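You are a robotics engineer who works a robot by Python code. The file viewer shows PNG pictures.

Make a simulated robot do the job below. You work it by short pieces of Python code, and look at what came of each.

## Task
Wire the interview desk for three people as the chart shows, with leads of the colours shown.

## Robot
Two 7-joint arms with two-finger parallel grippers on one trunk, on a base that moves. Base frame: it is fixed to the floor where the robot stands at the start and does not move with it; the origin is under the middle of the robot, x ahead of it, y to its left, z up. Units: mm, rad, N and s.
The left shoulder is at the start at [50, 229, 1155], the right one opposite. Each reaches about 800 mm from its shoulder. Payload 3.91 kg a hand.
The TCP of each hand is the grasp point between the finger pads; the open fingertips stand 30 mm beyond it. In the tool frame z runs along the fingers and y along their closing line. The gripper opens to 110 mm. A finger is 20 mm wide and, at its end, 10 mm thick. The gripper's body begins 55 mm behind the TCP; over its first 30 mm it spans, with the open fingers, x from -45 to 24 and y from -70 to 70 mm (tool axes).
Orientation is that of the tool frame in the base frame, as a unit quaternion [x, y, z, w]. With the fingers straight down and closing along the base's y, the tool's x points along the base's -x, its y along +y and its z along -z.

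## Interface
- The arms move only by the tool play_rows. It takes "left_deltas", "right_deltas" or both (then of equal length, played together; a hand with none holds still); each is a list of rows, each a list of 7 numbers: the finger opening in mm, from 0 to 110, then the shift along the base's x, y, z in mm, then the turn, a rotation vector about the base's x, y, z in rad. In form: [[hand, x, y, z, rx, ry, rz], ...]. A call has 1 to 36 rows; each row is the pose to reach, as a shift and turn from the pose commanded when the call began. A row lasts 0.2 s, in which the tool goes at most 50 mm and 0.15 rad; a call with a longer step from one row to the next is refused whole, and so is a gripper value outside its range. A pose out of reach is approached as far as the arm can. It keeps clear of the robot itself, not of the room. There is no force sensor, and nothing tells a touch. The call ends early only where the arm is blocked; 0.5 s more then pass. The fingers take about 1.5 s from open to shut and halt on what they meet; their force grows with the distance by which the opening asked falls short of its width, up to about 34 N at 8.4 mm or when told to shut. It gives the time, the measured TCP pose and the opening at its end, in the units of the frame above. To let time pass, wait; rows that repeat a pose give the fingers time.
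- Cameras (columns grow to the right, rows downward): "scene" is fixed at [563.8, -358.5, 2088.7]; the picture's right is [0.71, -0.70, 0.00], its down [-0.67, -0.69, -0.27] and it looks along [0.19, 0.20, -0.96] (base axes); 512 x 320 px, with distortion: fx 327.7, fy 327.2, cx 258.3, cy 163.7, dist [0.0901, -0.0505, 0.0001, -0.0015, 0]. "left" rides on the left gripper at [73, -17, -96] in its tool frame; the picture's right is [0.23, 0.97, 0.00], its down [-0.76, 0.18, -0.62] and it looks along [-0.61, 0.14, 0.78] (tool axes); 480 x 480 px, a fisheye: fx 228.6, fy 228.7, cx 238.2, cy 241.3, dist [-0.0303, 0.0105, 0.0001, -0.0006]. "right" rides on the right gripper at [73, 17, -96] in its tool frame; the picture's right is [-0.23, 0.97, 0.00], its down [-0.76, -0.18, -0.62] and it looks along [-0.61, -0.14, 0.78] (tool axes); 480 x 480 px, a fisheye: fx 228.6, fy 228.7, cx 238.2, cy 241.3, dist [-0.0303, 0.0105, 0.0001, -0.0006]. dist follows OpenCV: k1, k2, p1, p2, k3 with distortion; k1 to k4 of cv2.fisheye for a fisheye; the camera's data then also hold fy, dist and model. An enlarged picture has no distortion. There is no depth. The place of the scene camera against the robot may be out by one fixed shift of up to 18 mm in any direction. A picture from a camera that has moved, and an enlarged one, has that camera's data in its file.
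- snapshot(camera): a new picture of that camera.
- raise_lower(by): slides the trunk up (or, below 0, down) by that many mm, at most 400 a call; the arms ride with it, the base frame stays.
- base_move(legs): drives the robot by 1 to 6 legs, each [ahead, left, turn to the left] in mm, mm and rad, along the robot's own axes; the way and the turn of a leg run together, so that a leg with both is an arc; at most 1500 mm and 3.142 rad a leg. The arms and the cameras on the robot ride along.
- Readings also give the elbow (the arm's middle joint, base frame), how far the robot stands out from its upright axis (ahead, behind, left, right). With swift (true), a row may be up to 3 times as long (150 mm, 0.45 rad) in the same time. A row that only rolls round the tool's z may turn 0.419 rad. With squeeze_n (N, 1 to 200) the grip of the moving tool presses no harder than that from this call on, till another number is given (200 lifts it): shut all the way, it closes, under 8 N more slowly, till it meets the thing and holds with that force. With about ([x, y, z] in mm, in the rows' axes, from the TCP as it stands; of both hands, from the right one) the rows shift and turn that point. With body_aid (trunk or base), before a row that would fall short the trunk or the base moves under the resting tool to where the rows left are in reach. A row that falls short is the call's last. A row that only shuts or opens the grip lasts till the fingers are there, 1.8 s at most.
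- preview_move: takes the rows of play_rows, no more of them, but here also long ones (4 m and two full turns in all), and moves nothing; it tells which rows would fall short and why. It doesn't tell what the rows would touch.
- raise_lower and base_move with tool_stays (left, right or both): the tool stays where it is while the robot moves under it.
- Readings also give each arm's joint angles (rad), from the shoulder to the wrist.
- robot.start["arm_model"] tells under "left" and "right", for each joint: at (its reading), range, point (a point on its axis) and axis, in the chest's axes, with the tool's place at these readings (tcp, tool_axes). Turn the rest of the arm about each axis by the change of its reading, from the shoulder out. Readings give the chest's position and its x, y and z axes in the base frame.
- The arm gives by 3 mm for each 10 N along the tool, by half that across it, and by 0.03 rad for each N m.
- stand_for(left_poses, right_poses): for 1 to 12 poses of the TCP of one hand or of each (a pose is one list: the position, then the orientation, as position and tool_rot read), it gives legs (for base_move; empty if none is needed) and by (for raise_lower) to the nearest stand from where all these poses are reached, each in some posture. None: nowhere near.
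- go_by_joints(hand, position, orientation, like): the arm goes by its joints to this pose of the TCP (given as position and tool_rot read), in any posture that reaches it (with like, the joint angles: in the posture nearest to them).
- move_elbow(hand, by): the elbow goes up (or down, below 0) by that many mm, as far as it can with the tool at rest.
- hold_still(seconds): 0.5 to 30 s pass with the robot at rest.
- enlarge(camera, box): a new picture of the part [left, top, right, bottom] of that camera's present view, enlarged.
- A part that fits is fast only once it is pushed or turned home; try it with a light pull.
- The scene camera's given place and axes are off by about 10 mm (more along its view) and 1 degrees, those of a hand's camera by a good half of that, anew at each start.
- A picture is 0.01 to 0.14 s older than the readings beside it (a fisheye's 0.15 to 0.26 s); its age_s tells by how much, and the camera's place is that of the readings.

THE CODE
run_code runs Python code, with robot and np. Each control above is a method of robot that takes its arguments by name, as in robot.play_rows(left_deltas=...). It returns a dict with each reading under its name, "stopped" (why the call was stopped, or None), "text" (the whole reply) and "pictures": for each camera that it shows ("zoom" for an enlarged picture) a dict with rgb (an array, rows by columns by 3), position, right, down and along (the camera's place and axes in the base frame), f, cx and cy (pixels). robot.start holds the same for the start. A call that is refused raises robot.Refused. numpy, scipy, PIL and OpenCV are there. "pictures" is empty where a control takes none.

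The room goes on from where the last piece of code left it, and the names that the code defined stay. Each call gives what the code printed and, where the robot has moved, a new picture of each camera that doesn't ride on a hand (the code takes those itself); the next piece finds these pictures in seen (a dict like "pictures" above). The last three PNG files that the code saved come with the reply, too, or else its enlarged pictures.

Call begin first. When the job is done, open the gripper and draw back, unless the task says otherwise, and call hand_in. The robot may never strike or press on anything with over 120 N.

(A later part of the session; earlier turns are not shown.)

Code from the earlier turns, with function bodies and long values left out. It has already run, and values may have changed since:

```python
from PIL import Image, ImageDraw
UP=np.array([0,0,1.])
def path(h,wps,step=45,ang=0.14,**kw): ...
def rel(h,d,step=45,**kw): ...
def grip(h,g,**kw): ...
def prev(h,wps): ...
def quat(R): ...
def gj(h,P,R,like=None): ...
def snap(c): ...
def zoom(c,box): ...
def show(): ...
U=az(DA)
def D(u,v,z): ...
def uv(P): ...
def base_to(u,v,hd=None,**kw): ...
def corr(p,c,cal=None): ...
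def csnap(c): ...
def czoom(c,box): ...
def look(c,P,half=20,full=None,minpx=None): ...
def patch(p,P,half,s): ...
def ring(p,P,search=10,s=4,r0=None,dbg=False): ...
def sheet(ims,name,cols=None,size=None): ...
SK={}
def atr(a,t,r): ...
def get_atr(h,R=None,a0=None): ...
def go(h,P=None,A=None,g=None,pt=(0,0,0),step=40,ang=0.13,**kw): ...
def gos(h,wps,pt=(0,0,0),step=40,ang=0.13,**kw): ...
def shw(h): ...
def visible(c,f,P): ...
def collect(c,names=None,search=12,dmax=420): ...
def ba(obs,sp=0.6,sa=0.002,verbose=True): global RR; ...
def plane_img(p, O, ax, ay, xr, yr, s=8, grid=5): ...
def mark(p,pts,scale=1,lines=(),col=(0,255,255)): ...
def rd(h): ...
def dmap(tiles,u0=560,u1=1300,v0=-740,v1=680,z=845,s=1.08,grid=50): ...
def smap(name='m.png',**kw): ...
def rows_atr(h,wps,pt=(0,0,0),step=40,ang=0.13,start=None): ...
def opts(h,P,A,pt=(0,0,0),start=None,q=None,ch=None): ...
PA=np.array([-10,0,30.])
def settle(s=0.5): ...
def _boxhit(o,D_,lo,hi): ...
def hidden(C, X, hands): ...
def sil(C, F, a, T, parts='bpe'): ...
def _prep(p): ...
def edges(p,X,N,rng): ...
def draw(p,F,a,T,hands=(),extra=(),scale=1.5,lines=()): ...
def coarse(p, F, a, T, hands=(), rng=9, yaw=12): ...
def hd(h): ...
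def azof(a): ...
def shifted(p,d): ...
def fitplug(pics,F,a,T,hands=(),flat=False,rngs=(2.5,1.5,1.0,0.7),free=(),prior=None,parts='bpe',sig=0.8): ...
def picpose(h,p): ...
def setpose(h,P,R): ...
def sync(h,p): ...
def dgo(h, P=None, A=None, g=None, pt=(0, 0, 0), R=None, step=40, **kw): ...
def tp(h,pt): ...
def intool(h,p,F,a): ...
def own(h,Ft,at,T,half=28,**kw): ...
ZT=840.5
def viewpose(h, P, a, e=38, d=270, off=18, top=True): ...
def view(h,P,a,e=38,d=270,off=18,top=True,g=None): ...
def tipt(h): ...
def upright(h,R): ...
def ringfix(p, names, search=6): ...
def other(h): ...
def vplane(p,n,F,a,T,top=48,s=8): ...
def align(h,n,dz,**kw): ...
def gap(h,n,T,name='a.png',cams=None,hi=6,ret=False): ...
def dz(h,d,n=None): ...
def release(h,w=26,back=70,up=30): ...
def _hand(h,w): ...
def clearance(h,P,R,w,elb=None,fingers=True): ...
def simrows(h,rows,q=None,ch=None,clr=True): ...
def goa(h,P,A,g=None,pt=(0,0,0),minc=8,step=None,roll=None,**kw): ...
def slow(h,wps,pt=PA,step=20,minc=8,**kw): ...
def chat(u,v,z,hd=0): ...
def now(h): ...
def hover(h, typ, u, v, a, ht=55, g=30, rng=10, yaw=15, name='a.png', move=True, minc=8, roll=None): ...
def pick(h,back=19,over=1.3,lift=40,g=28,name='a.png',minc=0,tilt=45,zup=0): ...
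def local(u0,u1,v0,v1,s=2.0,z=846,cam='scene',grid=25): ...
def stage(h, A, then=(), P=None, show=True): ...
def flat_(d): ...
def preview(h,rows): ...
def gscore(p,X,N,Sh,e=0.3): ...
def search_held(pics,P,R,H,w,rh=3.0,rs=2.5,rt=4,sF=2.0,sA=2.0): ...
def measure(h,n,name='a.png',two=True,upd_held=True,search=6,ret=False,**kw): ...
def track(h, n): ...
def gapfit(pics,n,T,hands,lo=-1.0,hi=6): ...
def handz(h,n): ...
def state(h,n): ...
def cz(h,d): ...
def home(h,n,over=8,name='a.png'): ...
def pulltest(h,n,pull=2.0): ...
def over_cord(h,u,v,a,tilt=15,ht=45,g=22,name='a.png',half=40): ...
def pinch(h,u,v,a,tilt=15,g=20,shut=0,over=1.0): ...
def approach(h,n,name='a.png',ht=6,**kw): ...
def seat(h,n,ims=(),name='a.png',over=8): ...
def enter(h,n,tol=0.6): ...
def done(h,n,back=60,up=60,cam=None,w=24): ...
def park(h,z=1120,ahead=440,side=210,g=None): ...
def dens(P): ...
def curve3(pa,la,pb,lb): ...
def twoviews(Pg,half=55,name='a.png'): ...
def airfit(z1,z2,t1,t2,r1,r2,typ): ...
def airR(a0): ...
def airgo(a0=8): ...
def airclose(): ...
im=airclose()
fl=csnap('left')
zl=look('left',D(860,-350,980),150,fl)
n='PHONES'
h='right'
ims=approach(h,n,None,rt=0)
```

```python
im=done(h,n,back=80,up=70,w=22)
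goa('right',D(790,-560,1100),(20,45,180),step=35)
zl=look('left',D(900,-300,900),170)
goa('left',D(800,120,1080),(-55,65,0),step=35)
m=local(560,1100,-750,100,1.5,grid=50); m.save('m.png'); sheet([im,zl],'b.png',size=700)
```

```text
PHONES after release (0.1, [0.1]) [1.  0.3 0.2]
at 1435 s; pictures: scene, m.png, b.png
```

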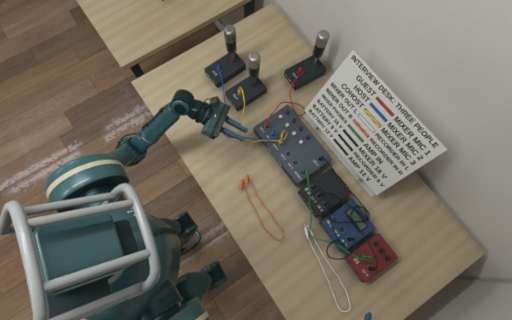

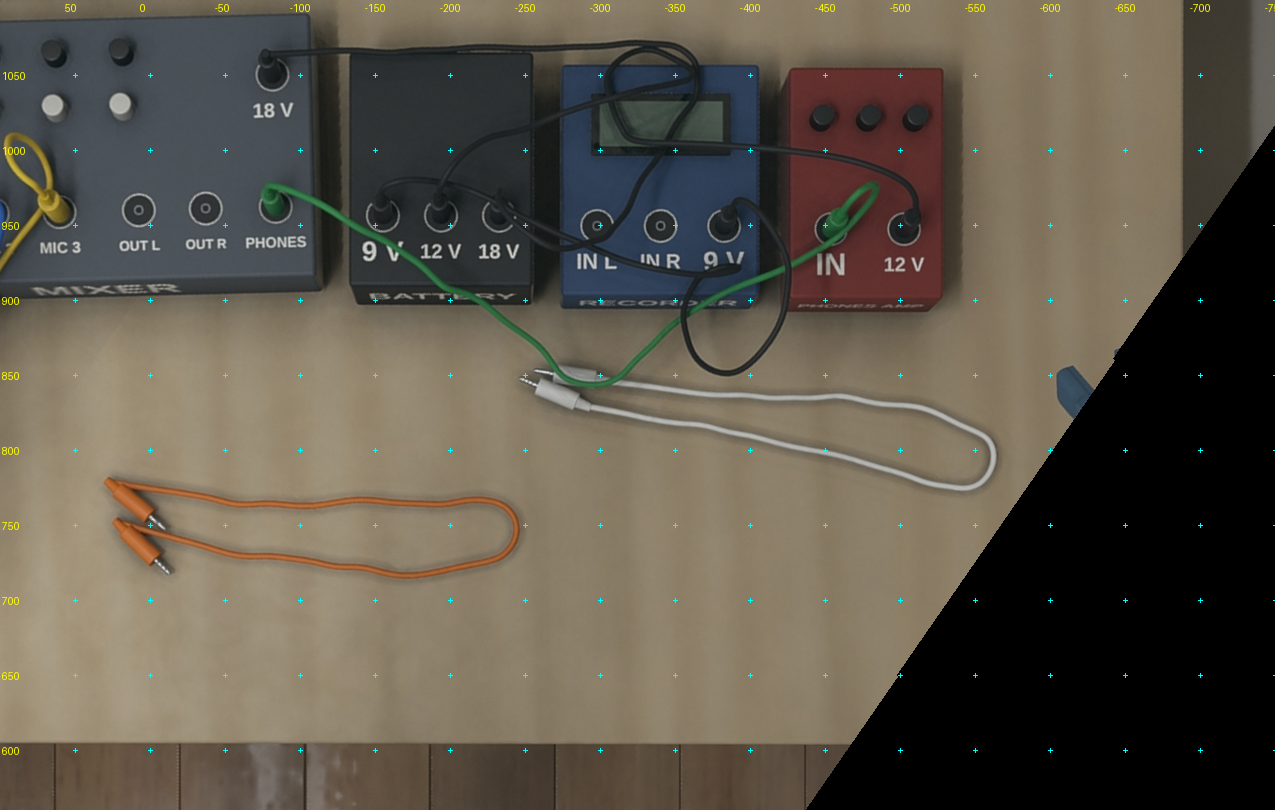

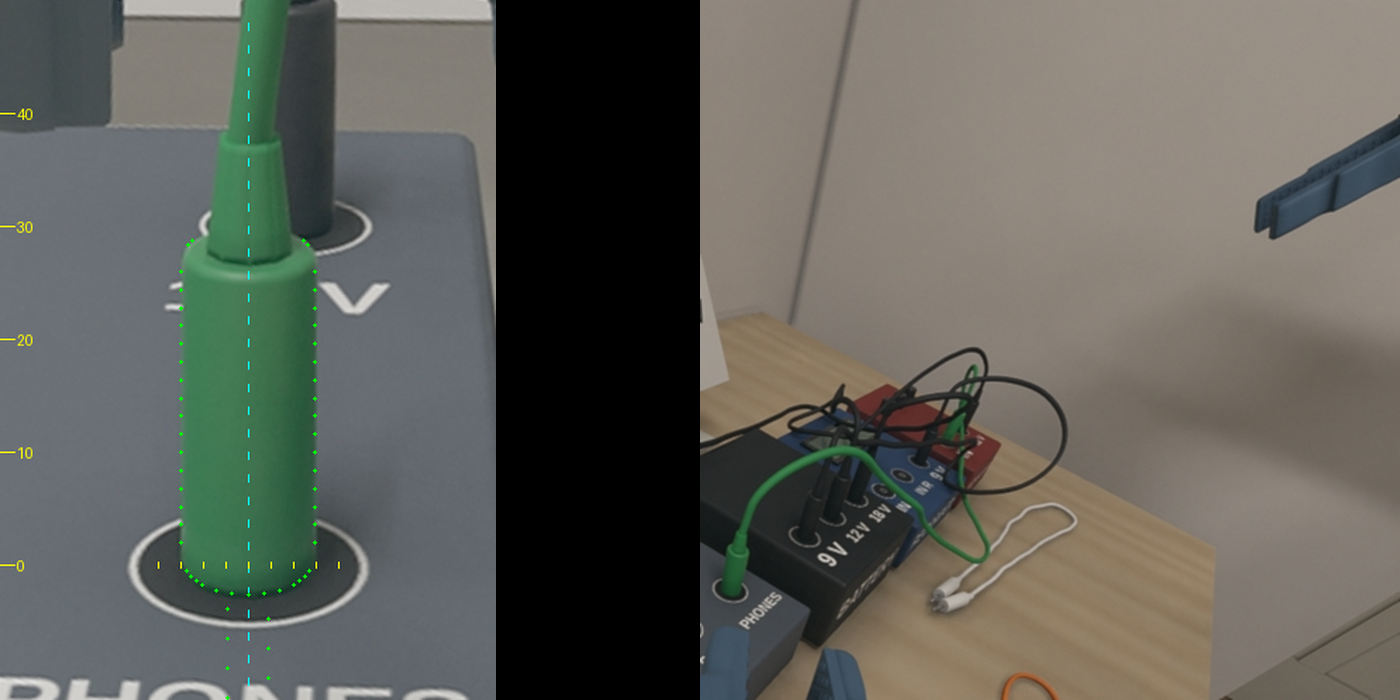

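```python
goa('right',D(740,-450,1080),(45,45,180),step=35)
base_to(260,-140,tool_stays='right')
stage('right',(70,30,0),then=[(D(797,-455,ZT+45),(78,15,0),PA),(D(700,-510,ZT+8),(65,15,0),PA),(D(770,-360,ZT+5),(65,45,0),PA),(D(800,-300,1000),(15,45,180),PA)],P=D(740,-450,1060))
im=over_cord('right',797,-457,78,tilt=15,g=20,name=None); shw('right'); print(now('right'))
sheet([im,csnap('right')],'a.png',size=600)
```

```text
base at [ 261.56 -138.91 1237.1 ] [232.7, -179.9, -0.19]
[(0.45, [1.3, 1.2, -1.3, 1.7, 1.9, -1.2, 2.3], 43), (0.36, [1.3, 1.2, -1.3, 1.7, -1.3, 1.2, -0.8], 43), (-1.47, [-0.8, 2.2, 0.4, 1.7, -0.6, 0.8, -1.2], 44)]
right uvz [ 738.9 -450.3 1059.5] atr [70.2 30.   0.5] g 22.4 q [1.311, 1.206, -1.285, 1.691, 1.859, -1.253, 2.33] elb [ 430. -651. 1209.]
right uvz [ 797.4 -456.4  916.2] atr [77.8 15.1 -0.5] g 20.2 q [1.194, 0.862, -1.403, 1.258, 1.604, -1.241, 2.094] elb [ 509. -591. 1159.]
[(66, 'amp'), (83, 'rec'), (118, 'desk')]
at 1444 s; pictures: scene, a.png
```

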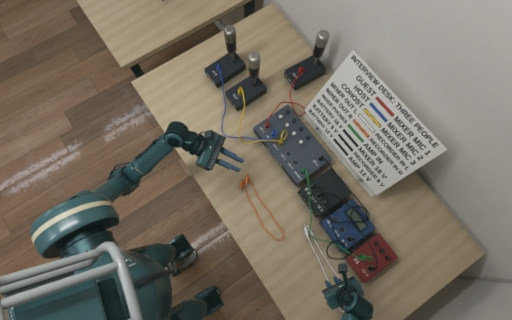

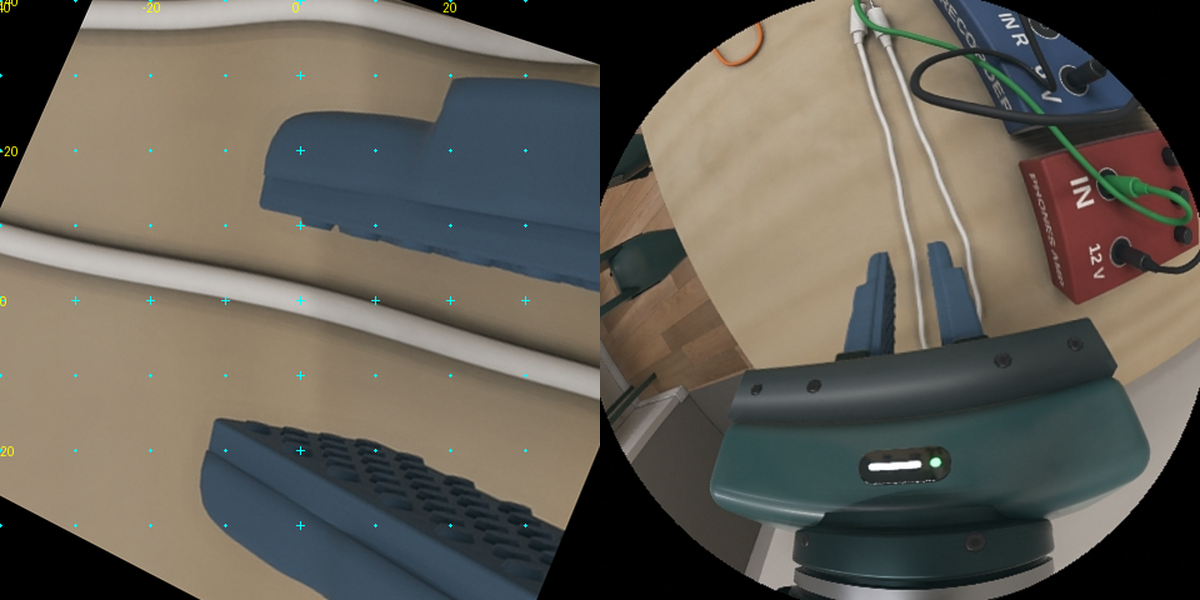

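```python
w=pinch('right',797,-457,77,tilt=15,g=16,shut=1)
slow('right',[((700,-520,ZT+8),(80,15,0))],step=6); settle(1)
sheet([local(560,1000,-700,-150,1.5,grid=50),csnap('right')],'a.png',size=660)
```

```text
pinch 2.8 2.8
at 1454 s; pictures: scene, a.png
```

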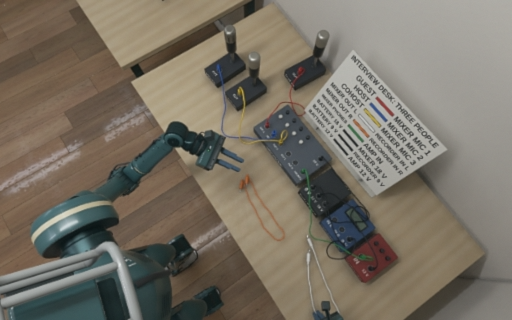

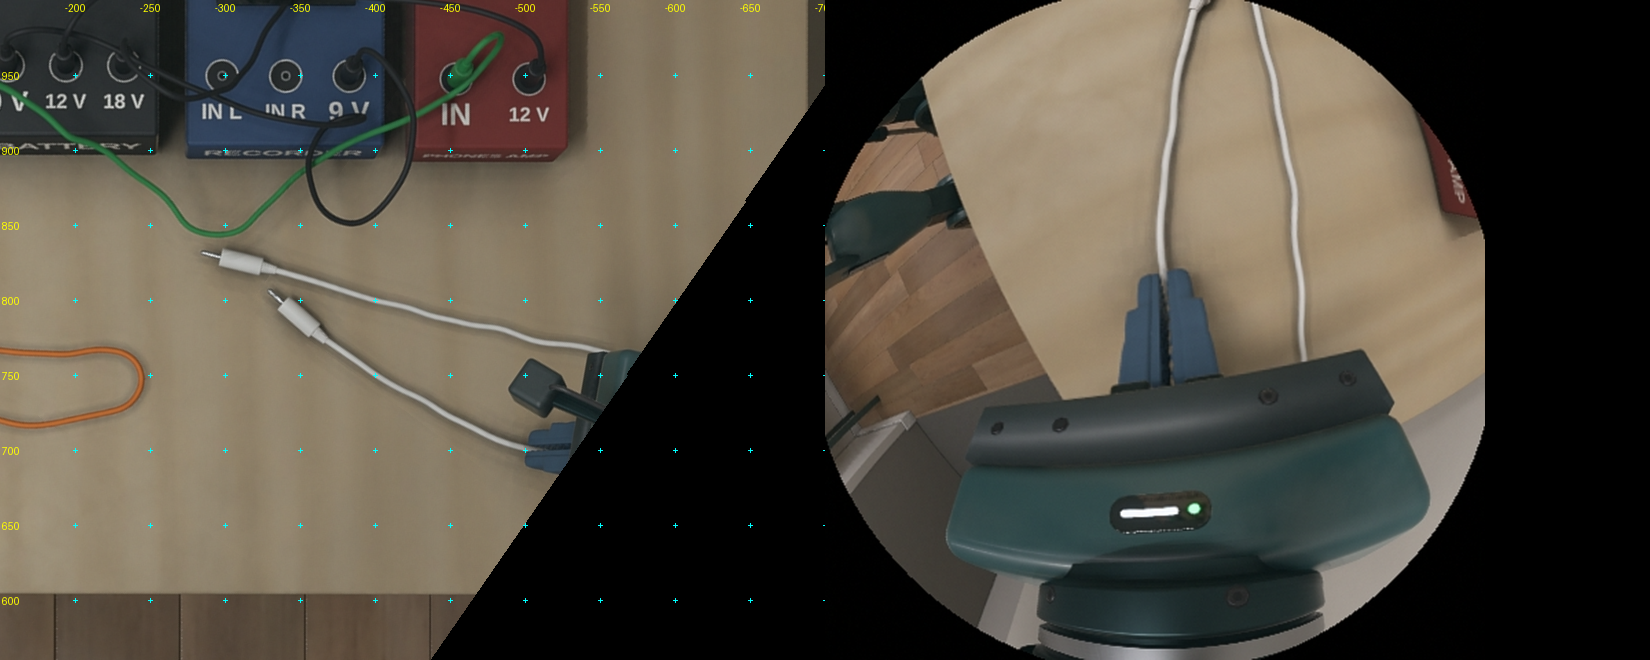

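```python
slow('right',[((685,-535,ZT+8),(75,15,0))],step=6)
dz('right',-6); grip('right',18); dz('right',70,5); settle(1)
sheet([local(560,1000,-700,-150,1.5,grid=50),csnap('right')],'a.png',size=660)
```

```text
at 1459 s; pictures: scene, a.png
```

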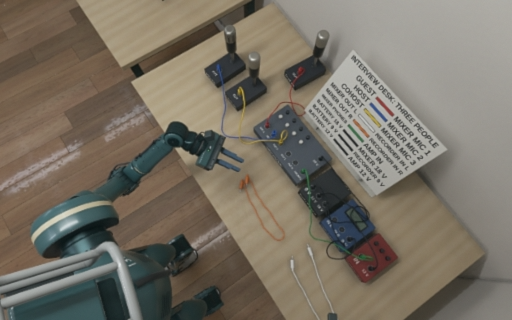

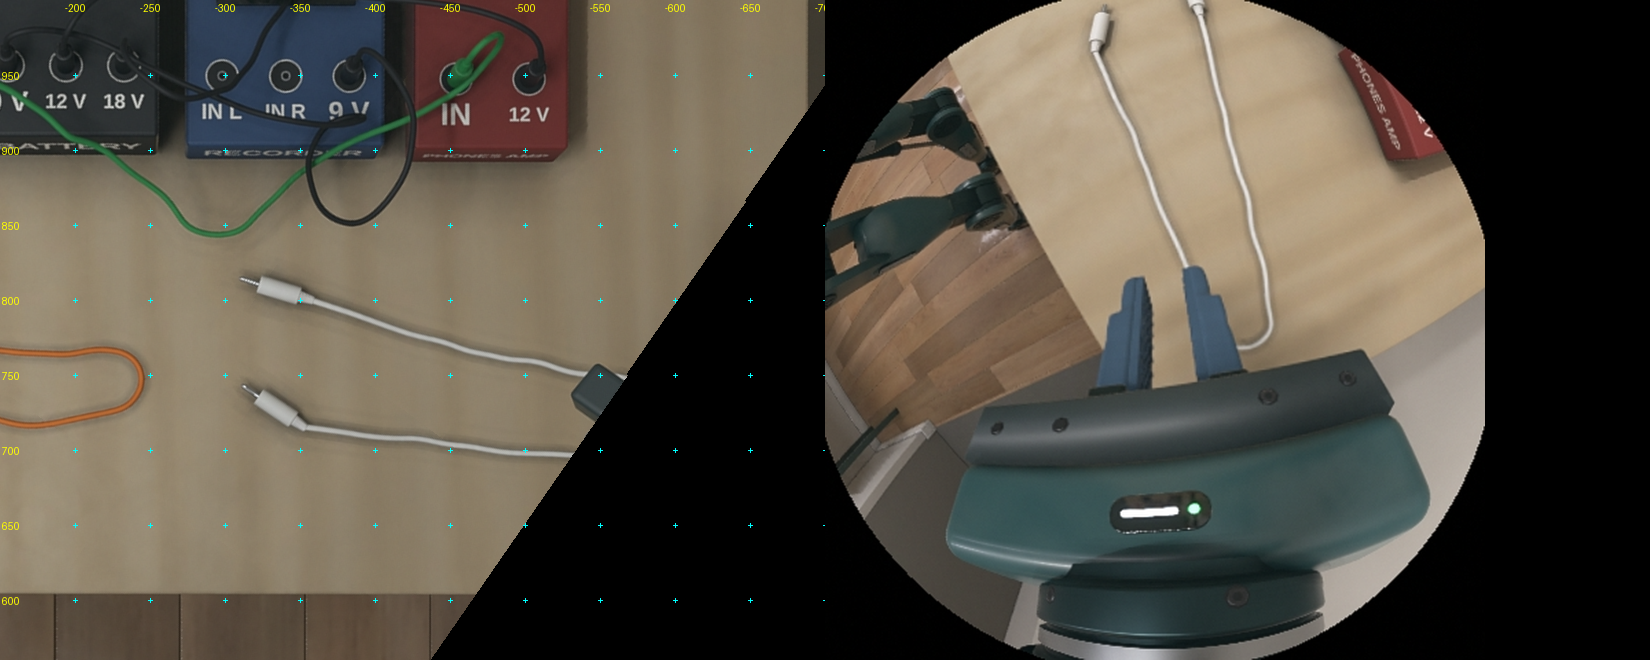

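```python
goa('right',D(740,-420,ZT+75),(74,45,0),g=26,pt=PA,step=25)
im=hover('right','mini',807,-335,74,g=26,ht=45,name=None); shw('right'); print(now('right'))
sheet([im,csnap('right')],'a.png',size=600)
```

```text
plug F [ 810.3 -321.2  846.4] az 72.9 [63] 52
right uvz [ 800.7 -352.7  909.4] atr [74.1 45.1  0.2] g 25.6 q [1.025, 0.841, -1.33, 1.307, 2.023, -0.881, 1.93] elb [ 496. -586. 1127.]
[(57, 'amp'), (58, 'rec'), (78, 'desk')]
at 1462 s; pictures: scene, a.png
```

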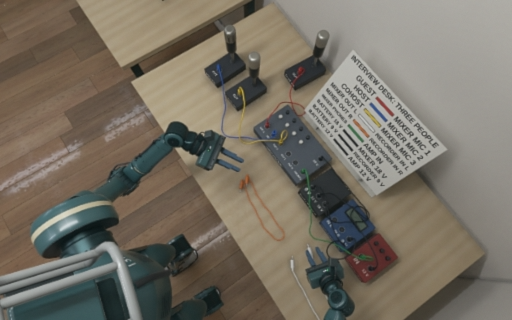

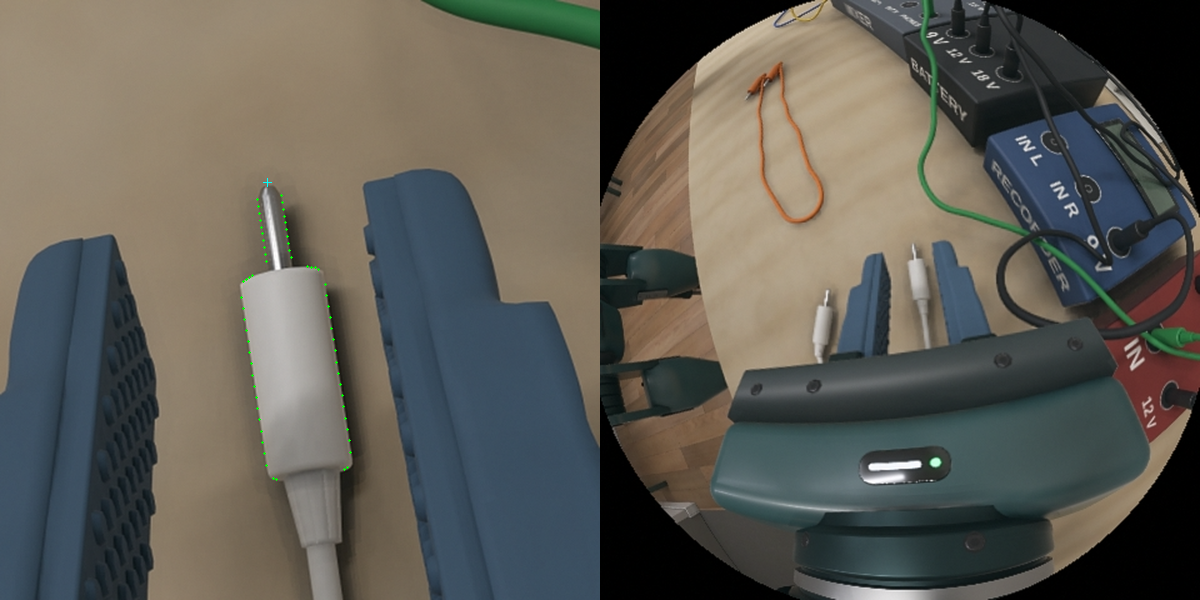

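```python
pick('right',g=24,back=20,name='a.png'); shw('right')
slow('right',[((775,-310,930),(70,45,0)),((770,-300,1000),(55,45,0))],step=12)
for o in opts('right',D(800,-300,1010),(5,45,180),PA): print(o[0],o[1])
```

```text
low F [ 810.4 -322.6  846.4] az 72.9 [64] 52 z est [854.1 855.3 854.2]
width 10.5 10.5
in hand [ 9.3 -0.2 41.3] [ 0.   1.6 -0.2  0.   0. ] 55
right uvz [ 801.6 -354.2  909.4] atr [72.9 45.2  0.1] g 10.5 q [1.005, 0.843, -1.307, 1.311, 2.004, -0.874, 1.948] elb [ 492. -590. 1124.]
-180 (0.0, 0.12, array([ 1.11,  0.82, -1.3 ,  2.08,  0.55, -1.31,  1.17]), array([ 509., -585., 1141.]), 0.1, (108, 'rwall'))
180 (72.0, 0.05, array([ 0.58, -0.35,  0.55,  1.89,  0.18, -1.94,  2.91]), array([ 486., -274., 1001.]), 1.08, (153, 'rec'))
at 1470 s; pictures: scene, a.png
```

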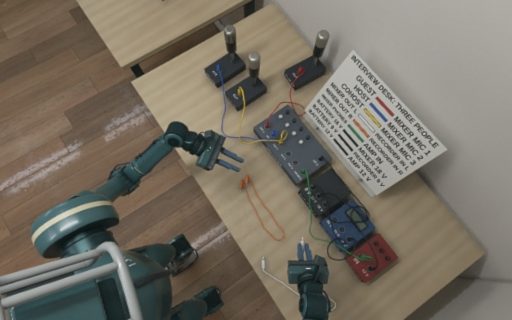

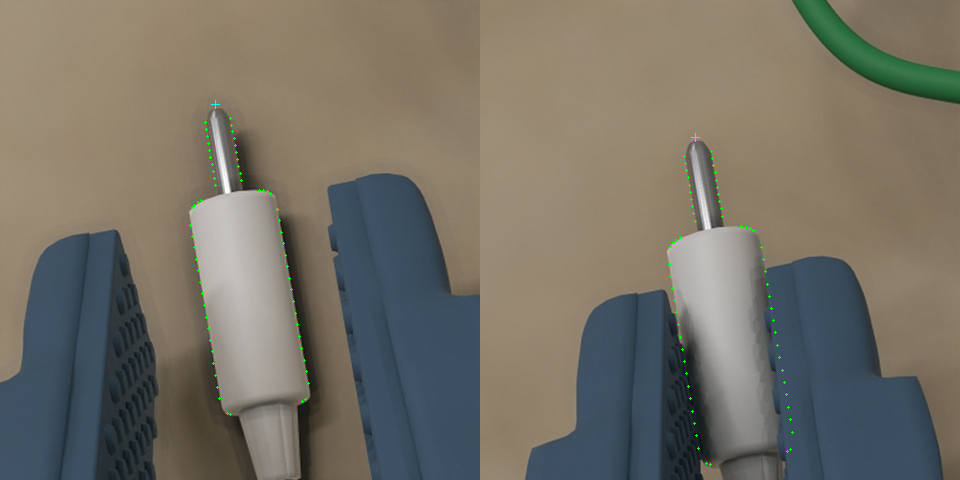

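```python
local(540,1000,-700,-100,1.6,grid=50).save('m.png')
```

```text
at 1470 s; pictures: m.png
```

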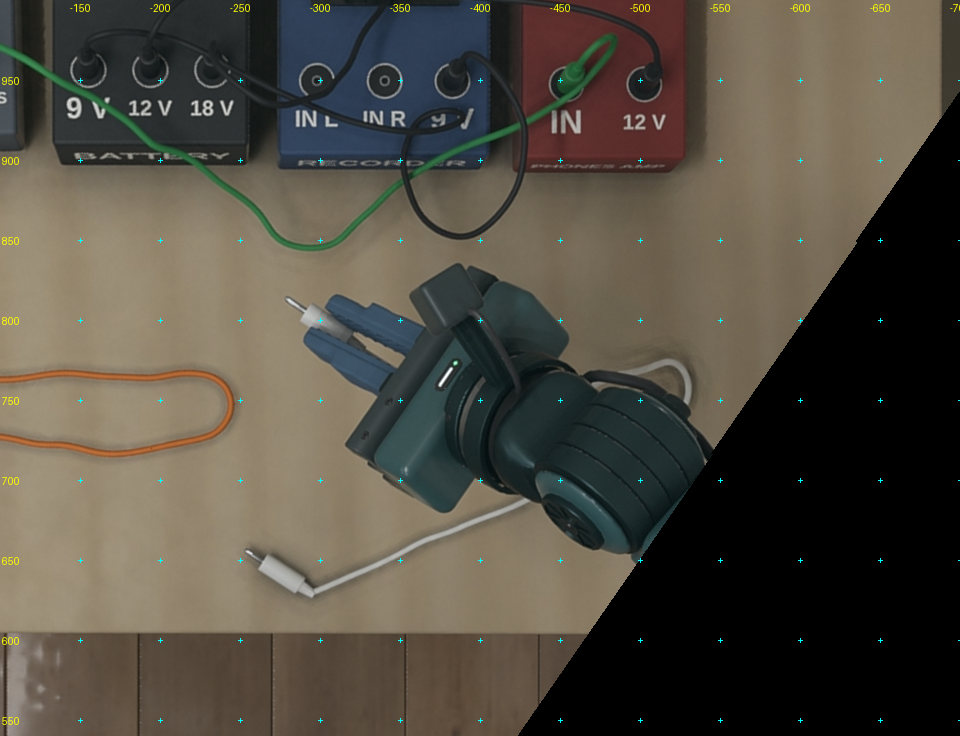

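```python
slow('right',[((850,-350,1020),(45,45,-20))],step=10); settle()
m1=local(540,1000,-700,-100,1.3,grid=50); m1.save('m.png')
```

```text
at 1473 s; pictures: scene, m.png
```

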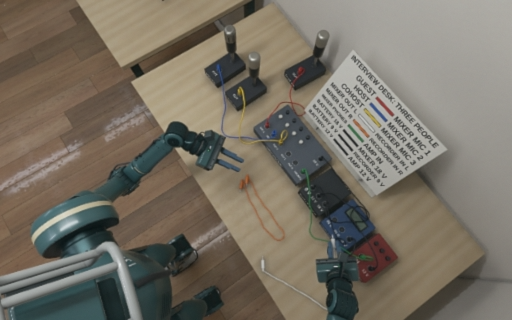

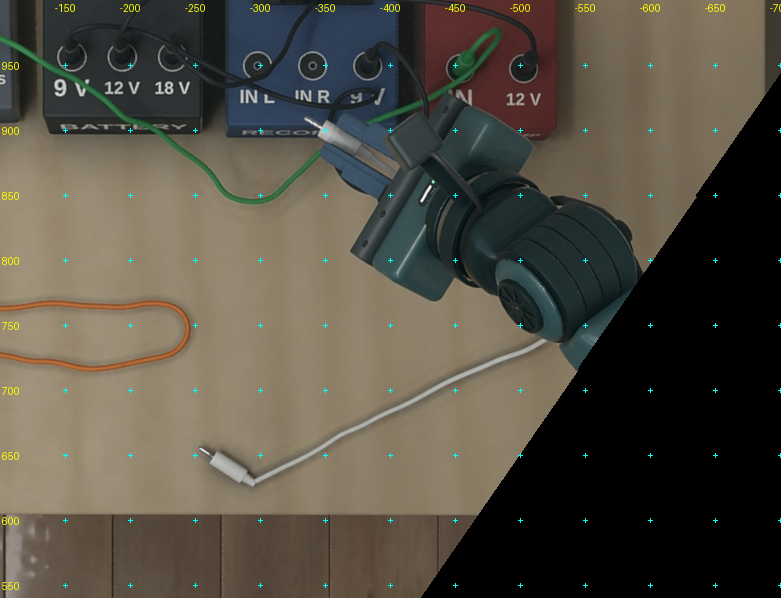

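```python
slow('right',[((880,-380,1080),(10,45,-180))],step=10); settle(); shw('right')
m1=local(540,1000,-700,-100,1.3,grid=50); sheet([m1,look('left',D(800,-400,950),260)],'a.png',size=640)
```

```text
right uvz [ 850.9 -385.5 1093.2] atr [  9.8  45.3 179.7] g 10.5 q [1.651, 0.953, -1.696, 1.792, 1.031, -0.909, 0.862] elb [ 501. -612. 1246.]
at 1478 s; pictures: scene, a.png
```

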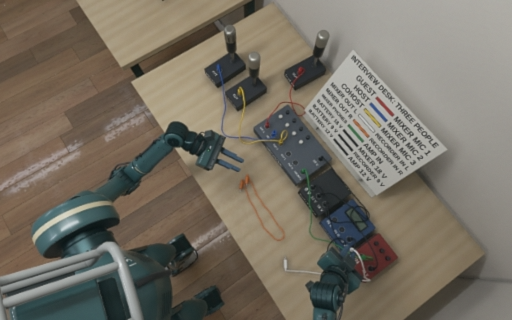

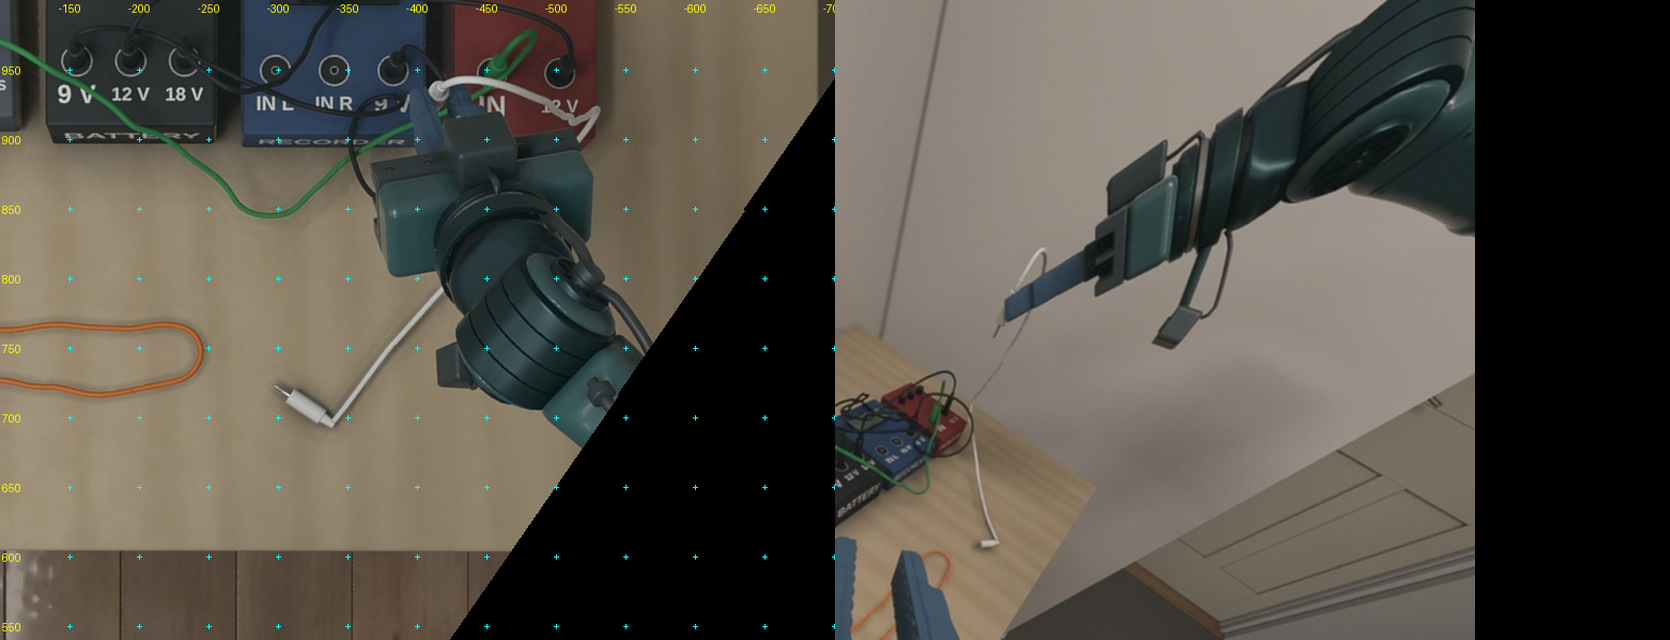

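```python
n='INL'; h='right'
base_to(320,-140,tool_stays='right')
goa(h,SK[n]+UP*140,(0,45,180),pt=PA,step=10)
view('left',SK[n]+UP*15,-58,40,290,g=20); shw('left'); print(now('left'))
goa(h,SK[n]+UP*60,(0,45,180),pt=tipt(h),step=10); settle(); shw(h); print(now(h))
zl=look('left',SK[n]+UP*30,110); zr=look('right',SK[n]+UP*25,70)
sheet([zl,Image.fromarray(zr['rgb']).rotate(180)],'a.png',size=720)
```

```text
base at [ 318.75 -140.39 1236.6 ] [291.7, -192.5, -0.187]
left uvz [ 840.8 -171.4  984.9] atr [-57.8  70.1   0.1] g 20.3 q [0.314, 0.03, -0.347, 1.714, 0.852, -0.974, 2.459] elb [485.  90. 944.]
[(71, 'desk'), (73, 'batt'), (83, 'mixer')]
right uvz [ 914.8 -293.1  992.4] atr [ -0.2  45.1 180.2] g 10.5 q [1.47, 0.616, -1.77, 1.682, 0.656, -1.051, 1.395] elb [ 624. -538. 1205.]
[(72, 'batt'), (81, 'rec'), (135, 'amp')]
at 1487 s; pictures: scene, a.png
```

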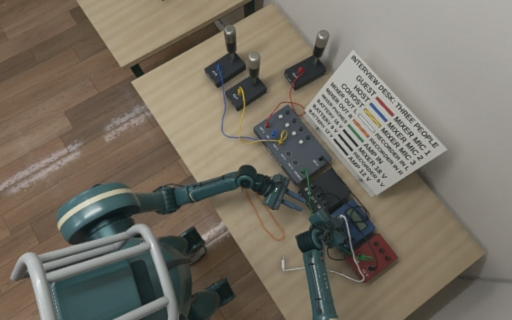

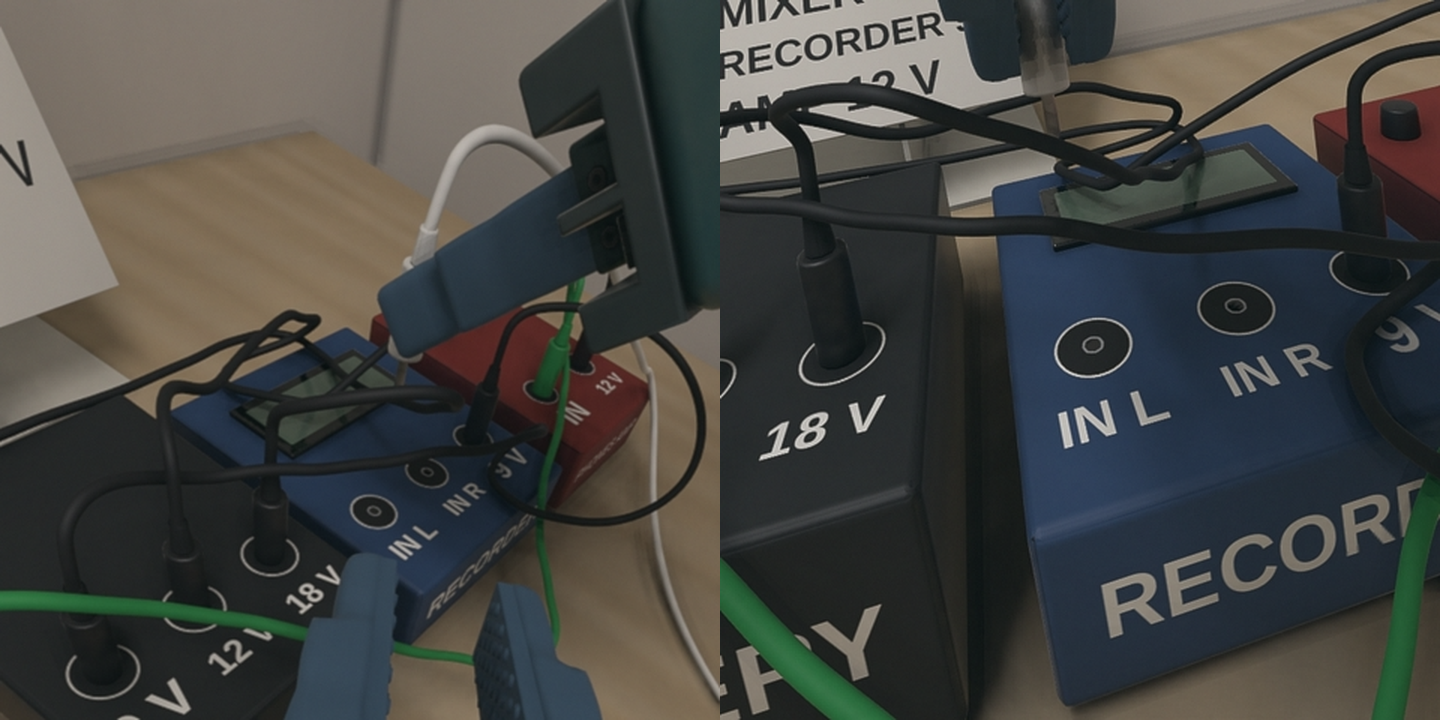

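```python
dgo(h,SK[n]+UP*14,(0,45,180),pt=tipt(h),step=5); settle()
zl=look('left',SK[n]+UP*25,70); zr=look('right',SK[n]+UP*20,50)
sheet([zl,Image.fromarray(zr['rgb']).rotate(180)],'a.png',size=720)
```

```text
at 1490 s; pictures: scene, a.png
```

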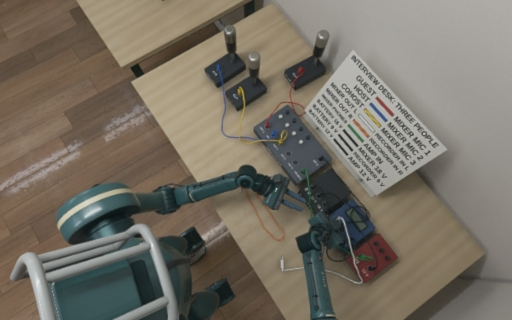

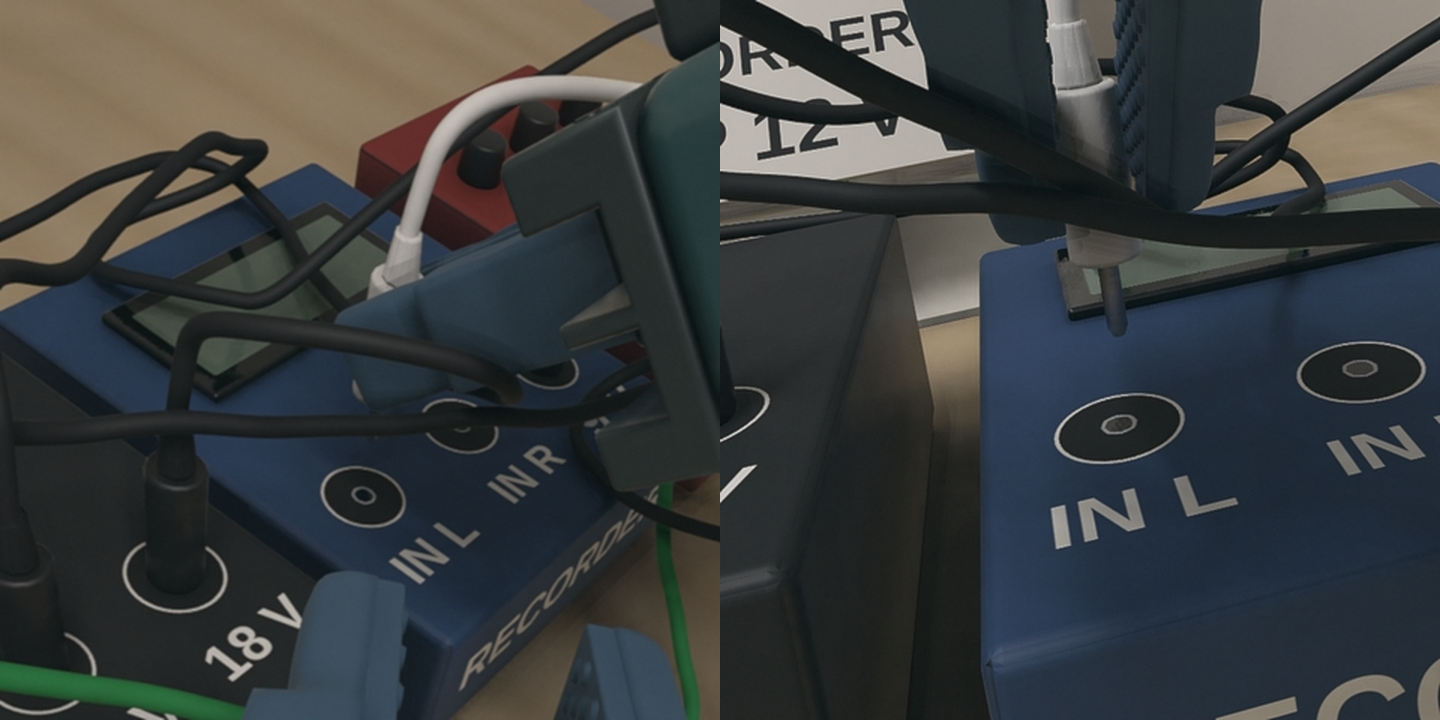

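```python
ims=approach(h,n,None,ht=0,rt=0)
zl=look('left',SK[n]+UP*20,45); zr=look('right',SK[n]+UP*20,45)
sheet(ims+[zl,Image.fromarray(zr['rgb']).rotate(180)],'a.png',size=440)
```

```text
INL tip [-0.16  0.59  4.74] lean [0.  0.1] Ft [ 9.1 -0.1 41.9] h,s,y,th,ph [-0.6  0.2 -0.1  0.   0. ] 76 [(array([-0.4, -0.1, -0.3]), [('INL', 90, 0.02)]), (array([ 0.5,  0.8, -0.4]), [('INL', 73, 0.01)])]
at 1491 s; pictures: scene, a.png
```

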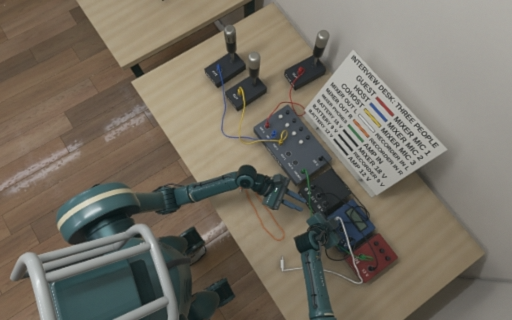

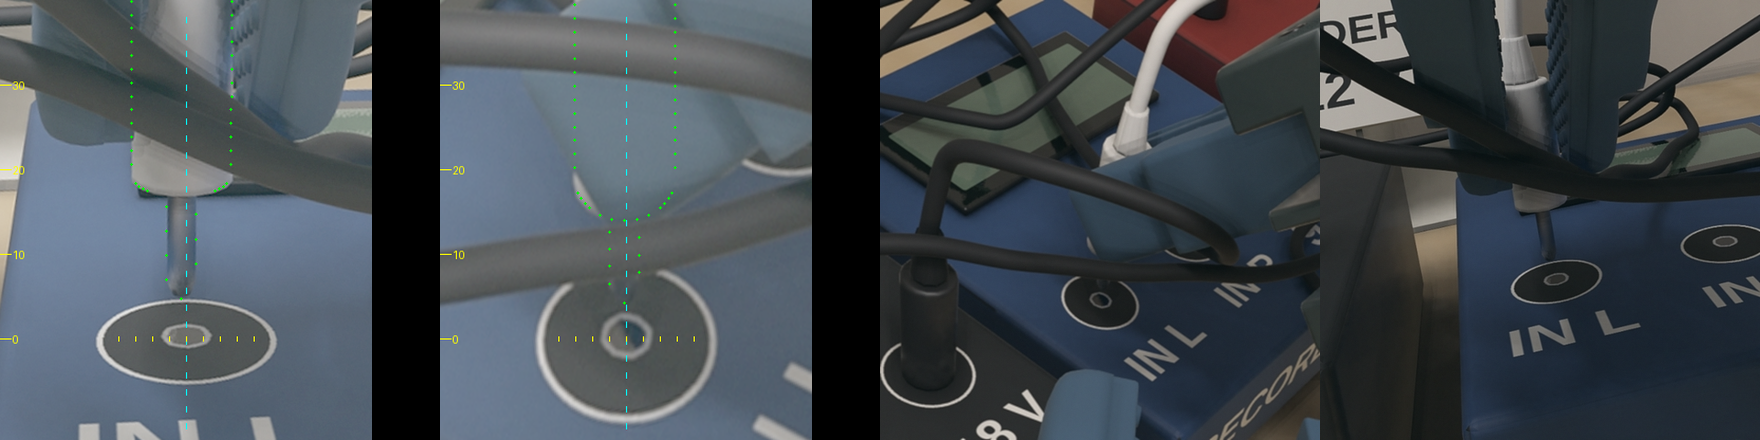

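```python
ok=seat(h,n,[],name='a.png')
zl=look('left',SK[n]+UP*20,45); zr=look('right',SK[n]+UP*20,45)
sheet([zl,Image.fromarray(zr['rgb']).rotate(180)],'b.png',size=600)
```

```text
INL tip [0.06 0.56 2.82] lean [0.  0.1] Ft [ 9.1  0.  41.9] h,s,y,th,ph [0. 0. 0. 0. 0.] 56 [(array([-0. ,  1.2, -0. ]), [('INL', 86, 0.01)])]
INL tip [-0.29  0.01 -3.85] lean [ 0.1 -0. ] Ft [ 9.  -0.1 41.8] h,s,y,th,ph [ 0.  -0.1 -0.1  0.   0. ] 50 [(array([ 0.7,  0.2, -0. ]), [('INL', 85, 0.02)])]
entered -3.8
INL cmd -5.0 hand 1.3 gap 1.55
INL cmd -8.0 hand -0.4 gap -0.2
INL cmd 1.6 hand -0.2 gap 0.0
pull ok True
at 1501 s; pictures: scene, a.png, b.png
```

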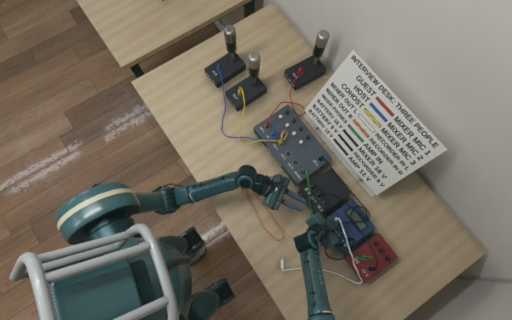

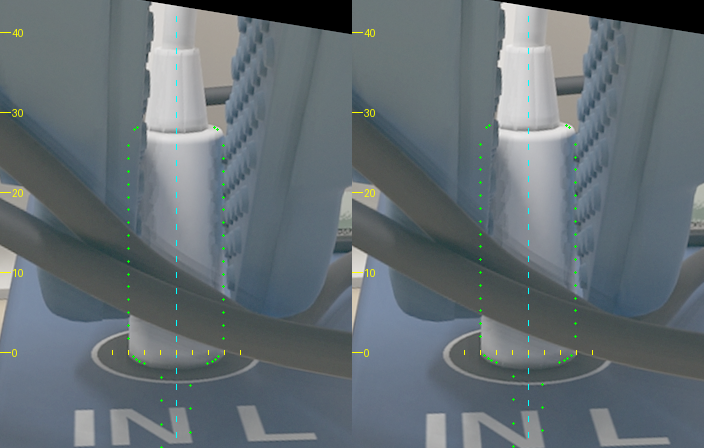

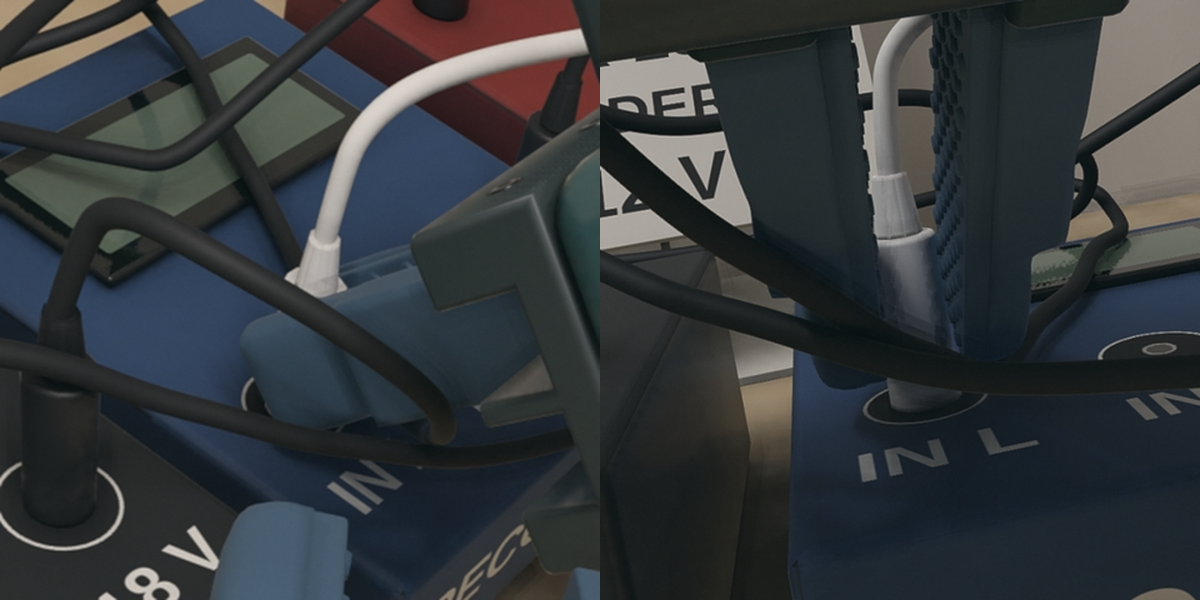

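```python
im=done(h,n,back=80,up=70,w=20)
zl=look('left',D(930,-340,920),130)
goa('right',D(790,-600,1120),(20,45,180),step=35); goa('left',D(800,80,1080),(-55,65,0),step=35)
m=local(560,1100,-750,100,1.5,grid=50); m.save('m.png'); sheet([im,zl],'b.png',size=700)
```

```text
INL after release (-0.1, [-0.1]) [ 0.2  0.1 -0.2]
at 1509 s; pictures: scene, m.png, b.png
```

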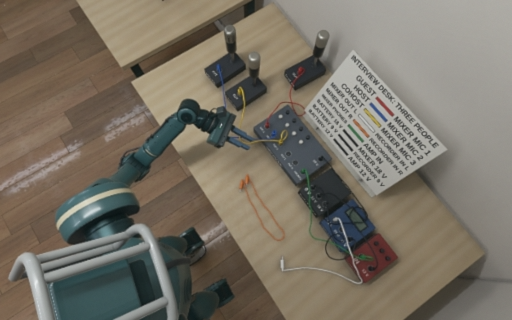

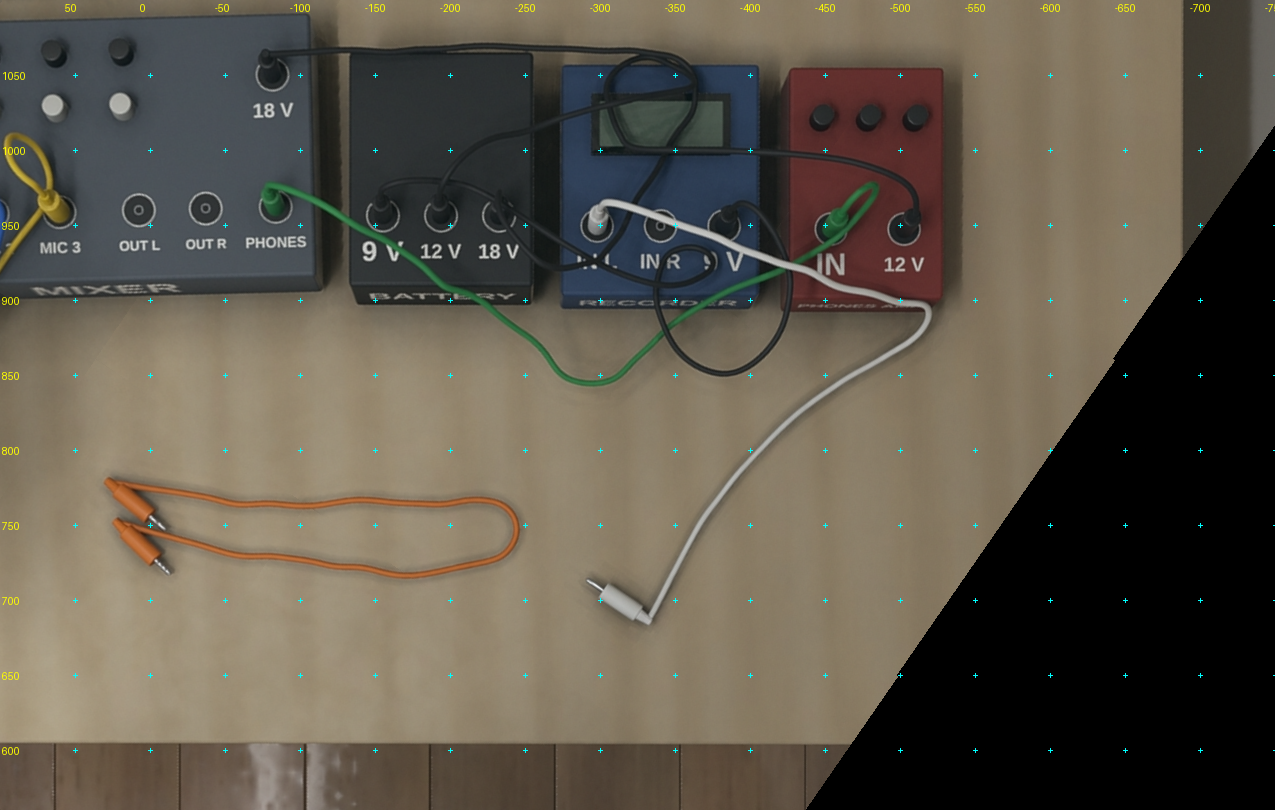

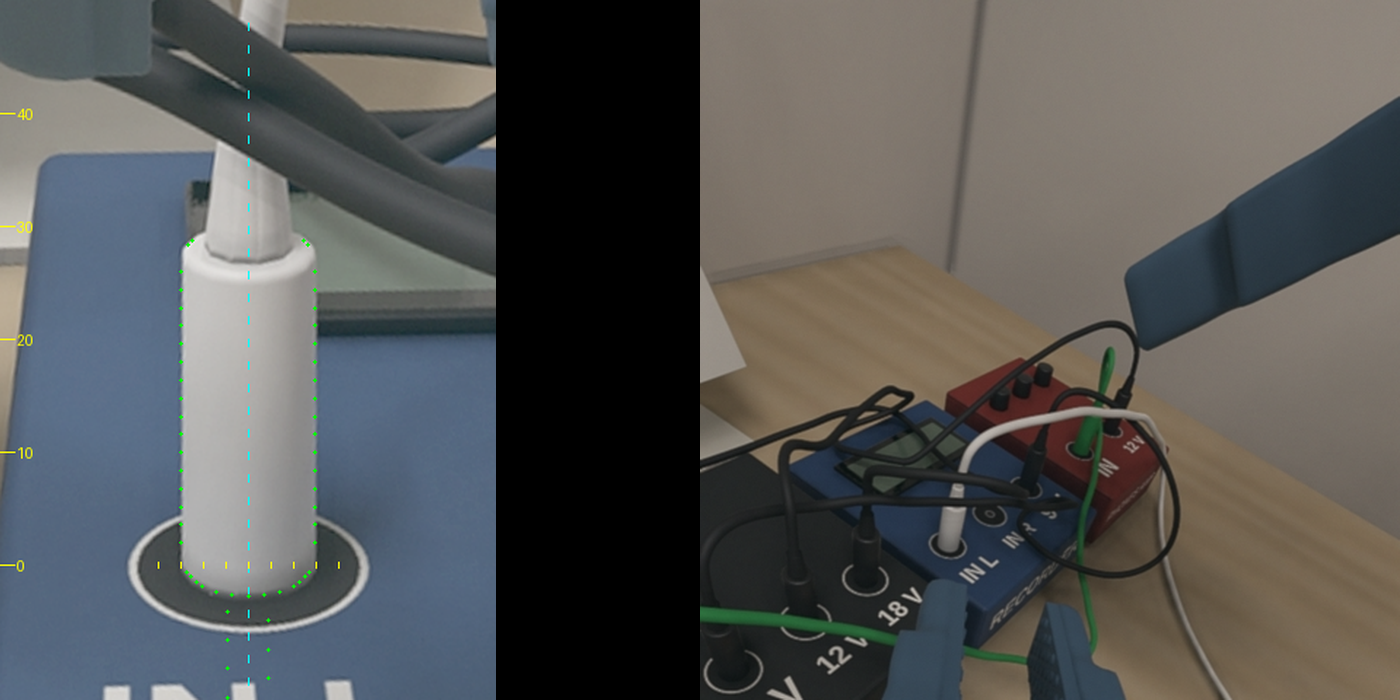

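```python
goa('right',D(740,-450,1090),(45,45,180),step=35)
base_to(260,-110,tool_stays='right')
stage('right',(57,45,0),then=[(D(700,-314,ZT+5),(57,45,0),PA),(D(800,-200,1020),(15,45,180),PA)],P=D(720,-420,1070))
im=hover('right','mini',700,-314,57,g=26,ht=50,name=None); shw('right'); print(now('right'))
sheet([im,csnap('right')],'a.png',size=600)
```

```text
base at [ 261.26 -109.53 1238.5 ] [237.0, -149.8, -0.187]
[(0.4, [1.1, 1.4, -1.2, 1.9, 2.0, -0.9, 2.4], 43), (0.31, [1.1, 1.4, -1.2, 1.9, -1.2, 0.9, -0.7], 43), (-1.47, [-0.6, 2.0, 0.2, 1.9, -0.5, 0.6, -1.2], 45)]
right uvz [ 719.9 -420.6 1069.6] atr [57.  44.9  0.3] g 19.6 q [1.482, 1.415, -1.578, 1.88, 2.04, -0.846, 2.384] elb [ 367. -645. 1231.]
plug F [ 706.8 -302.1  846.4] az 56.1 [63] 51
right uvz [ 691.3 -332.3  918.8] atr [56.9 44.8 -0.5] g 25.7 q [1.232, 1.206, -1.801, 1.946, 1.592, -0.363, 2.667] elb [ 422. -622. 1192.]
[(87, 'desk'), (116, 'rwall'), (166, 'rec')]
at 1519 s; pictures: scene, a.png
```

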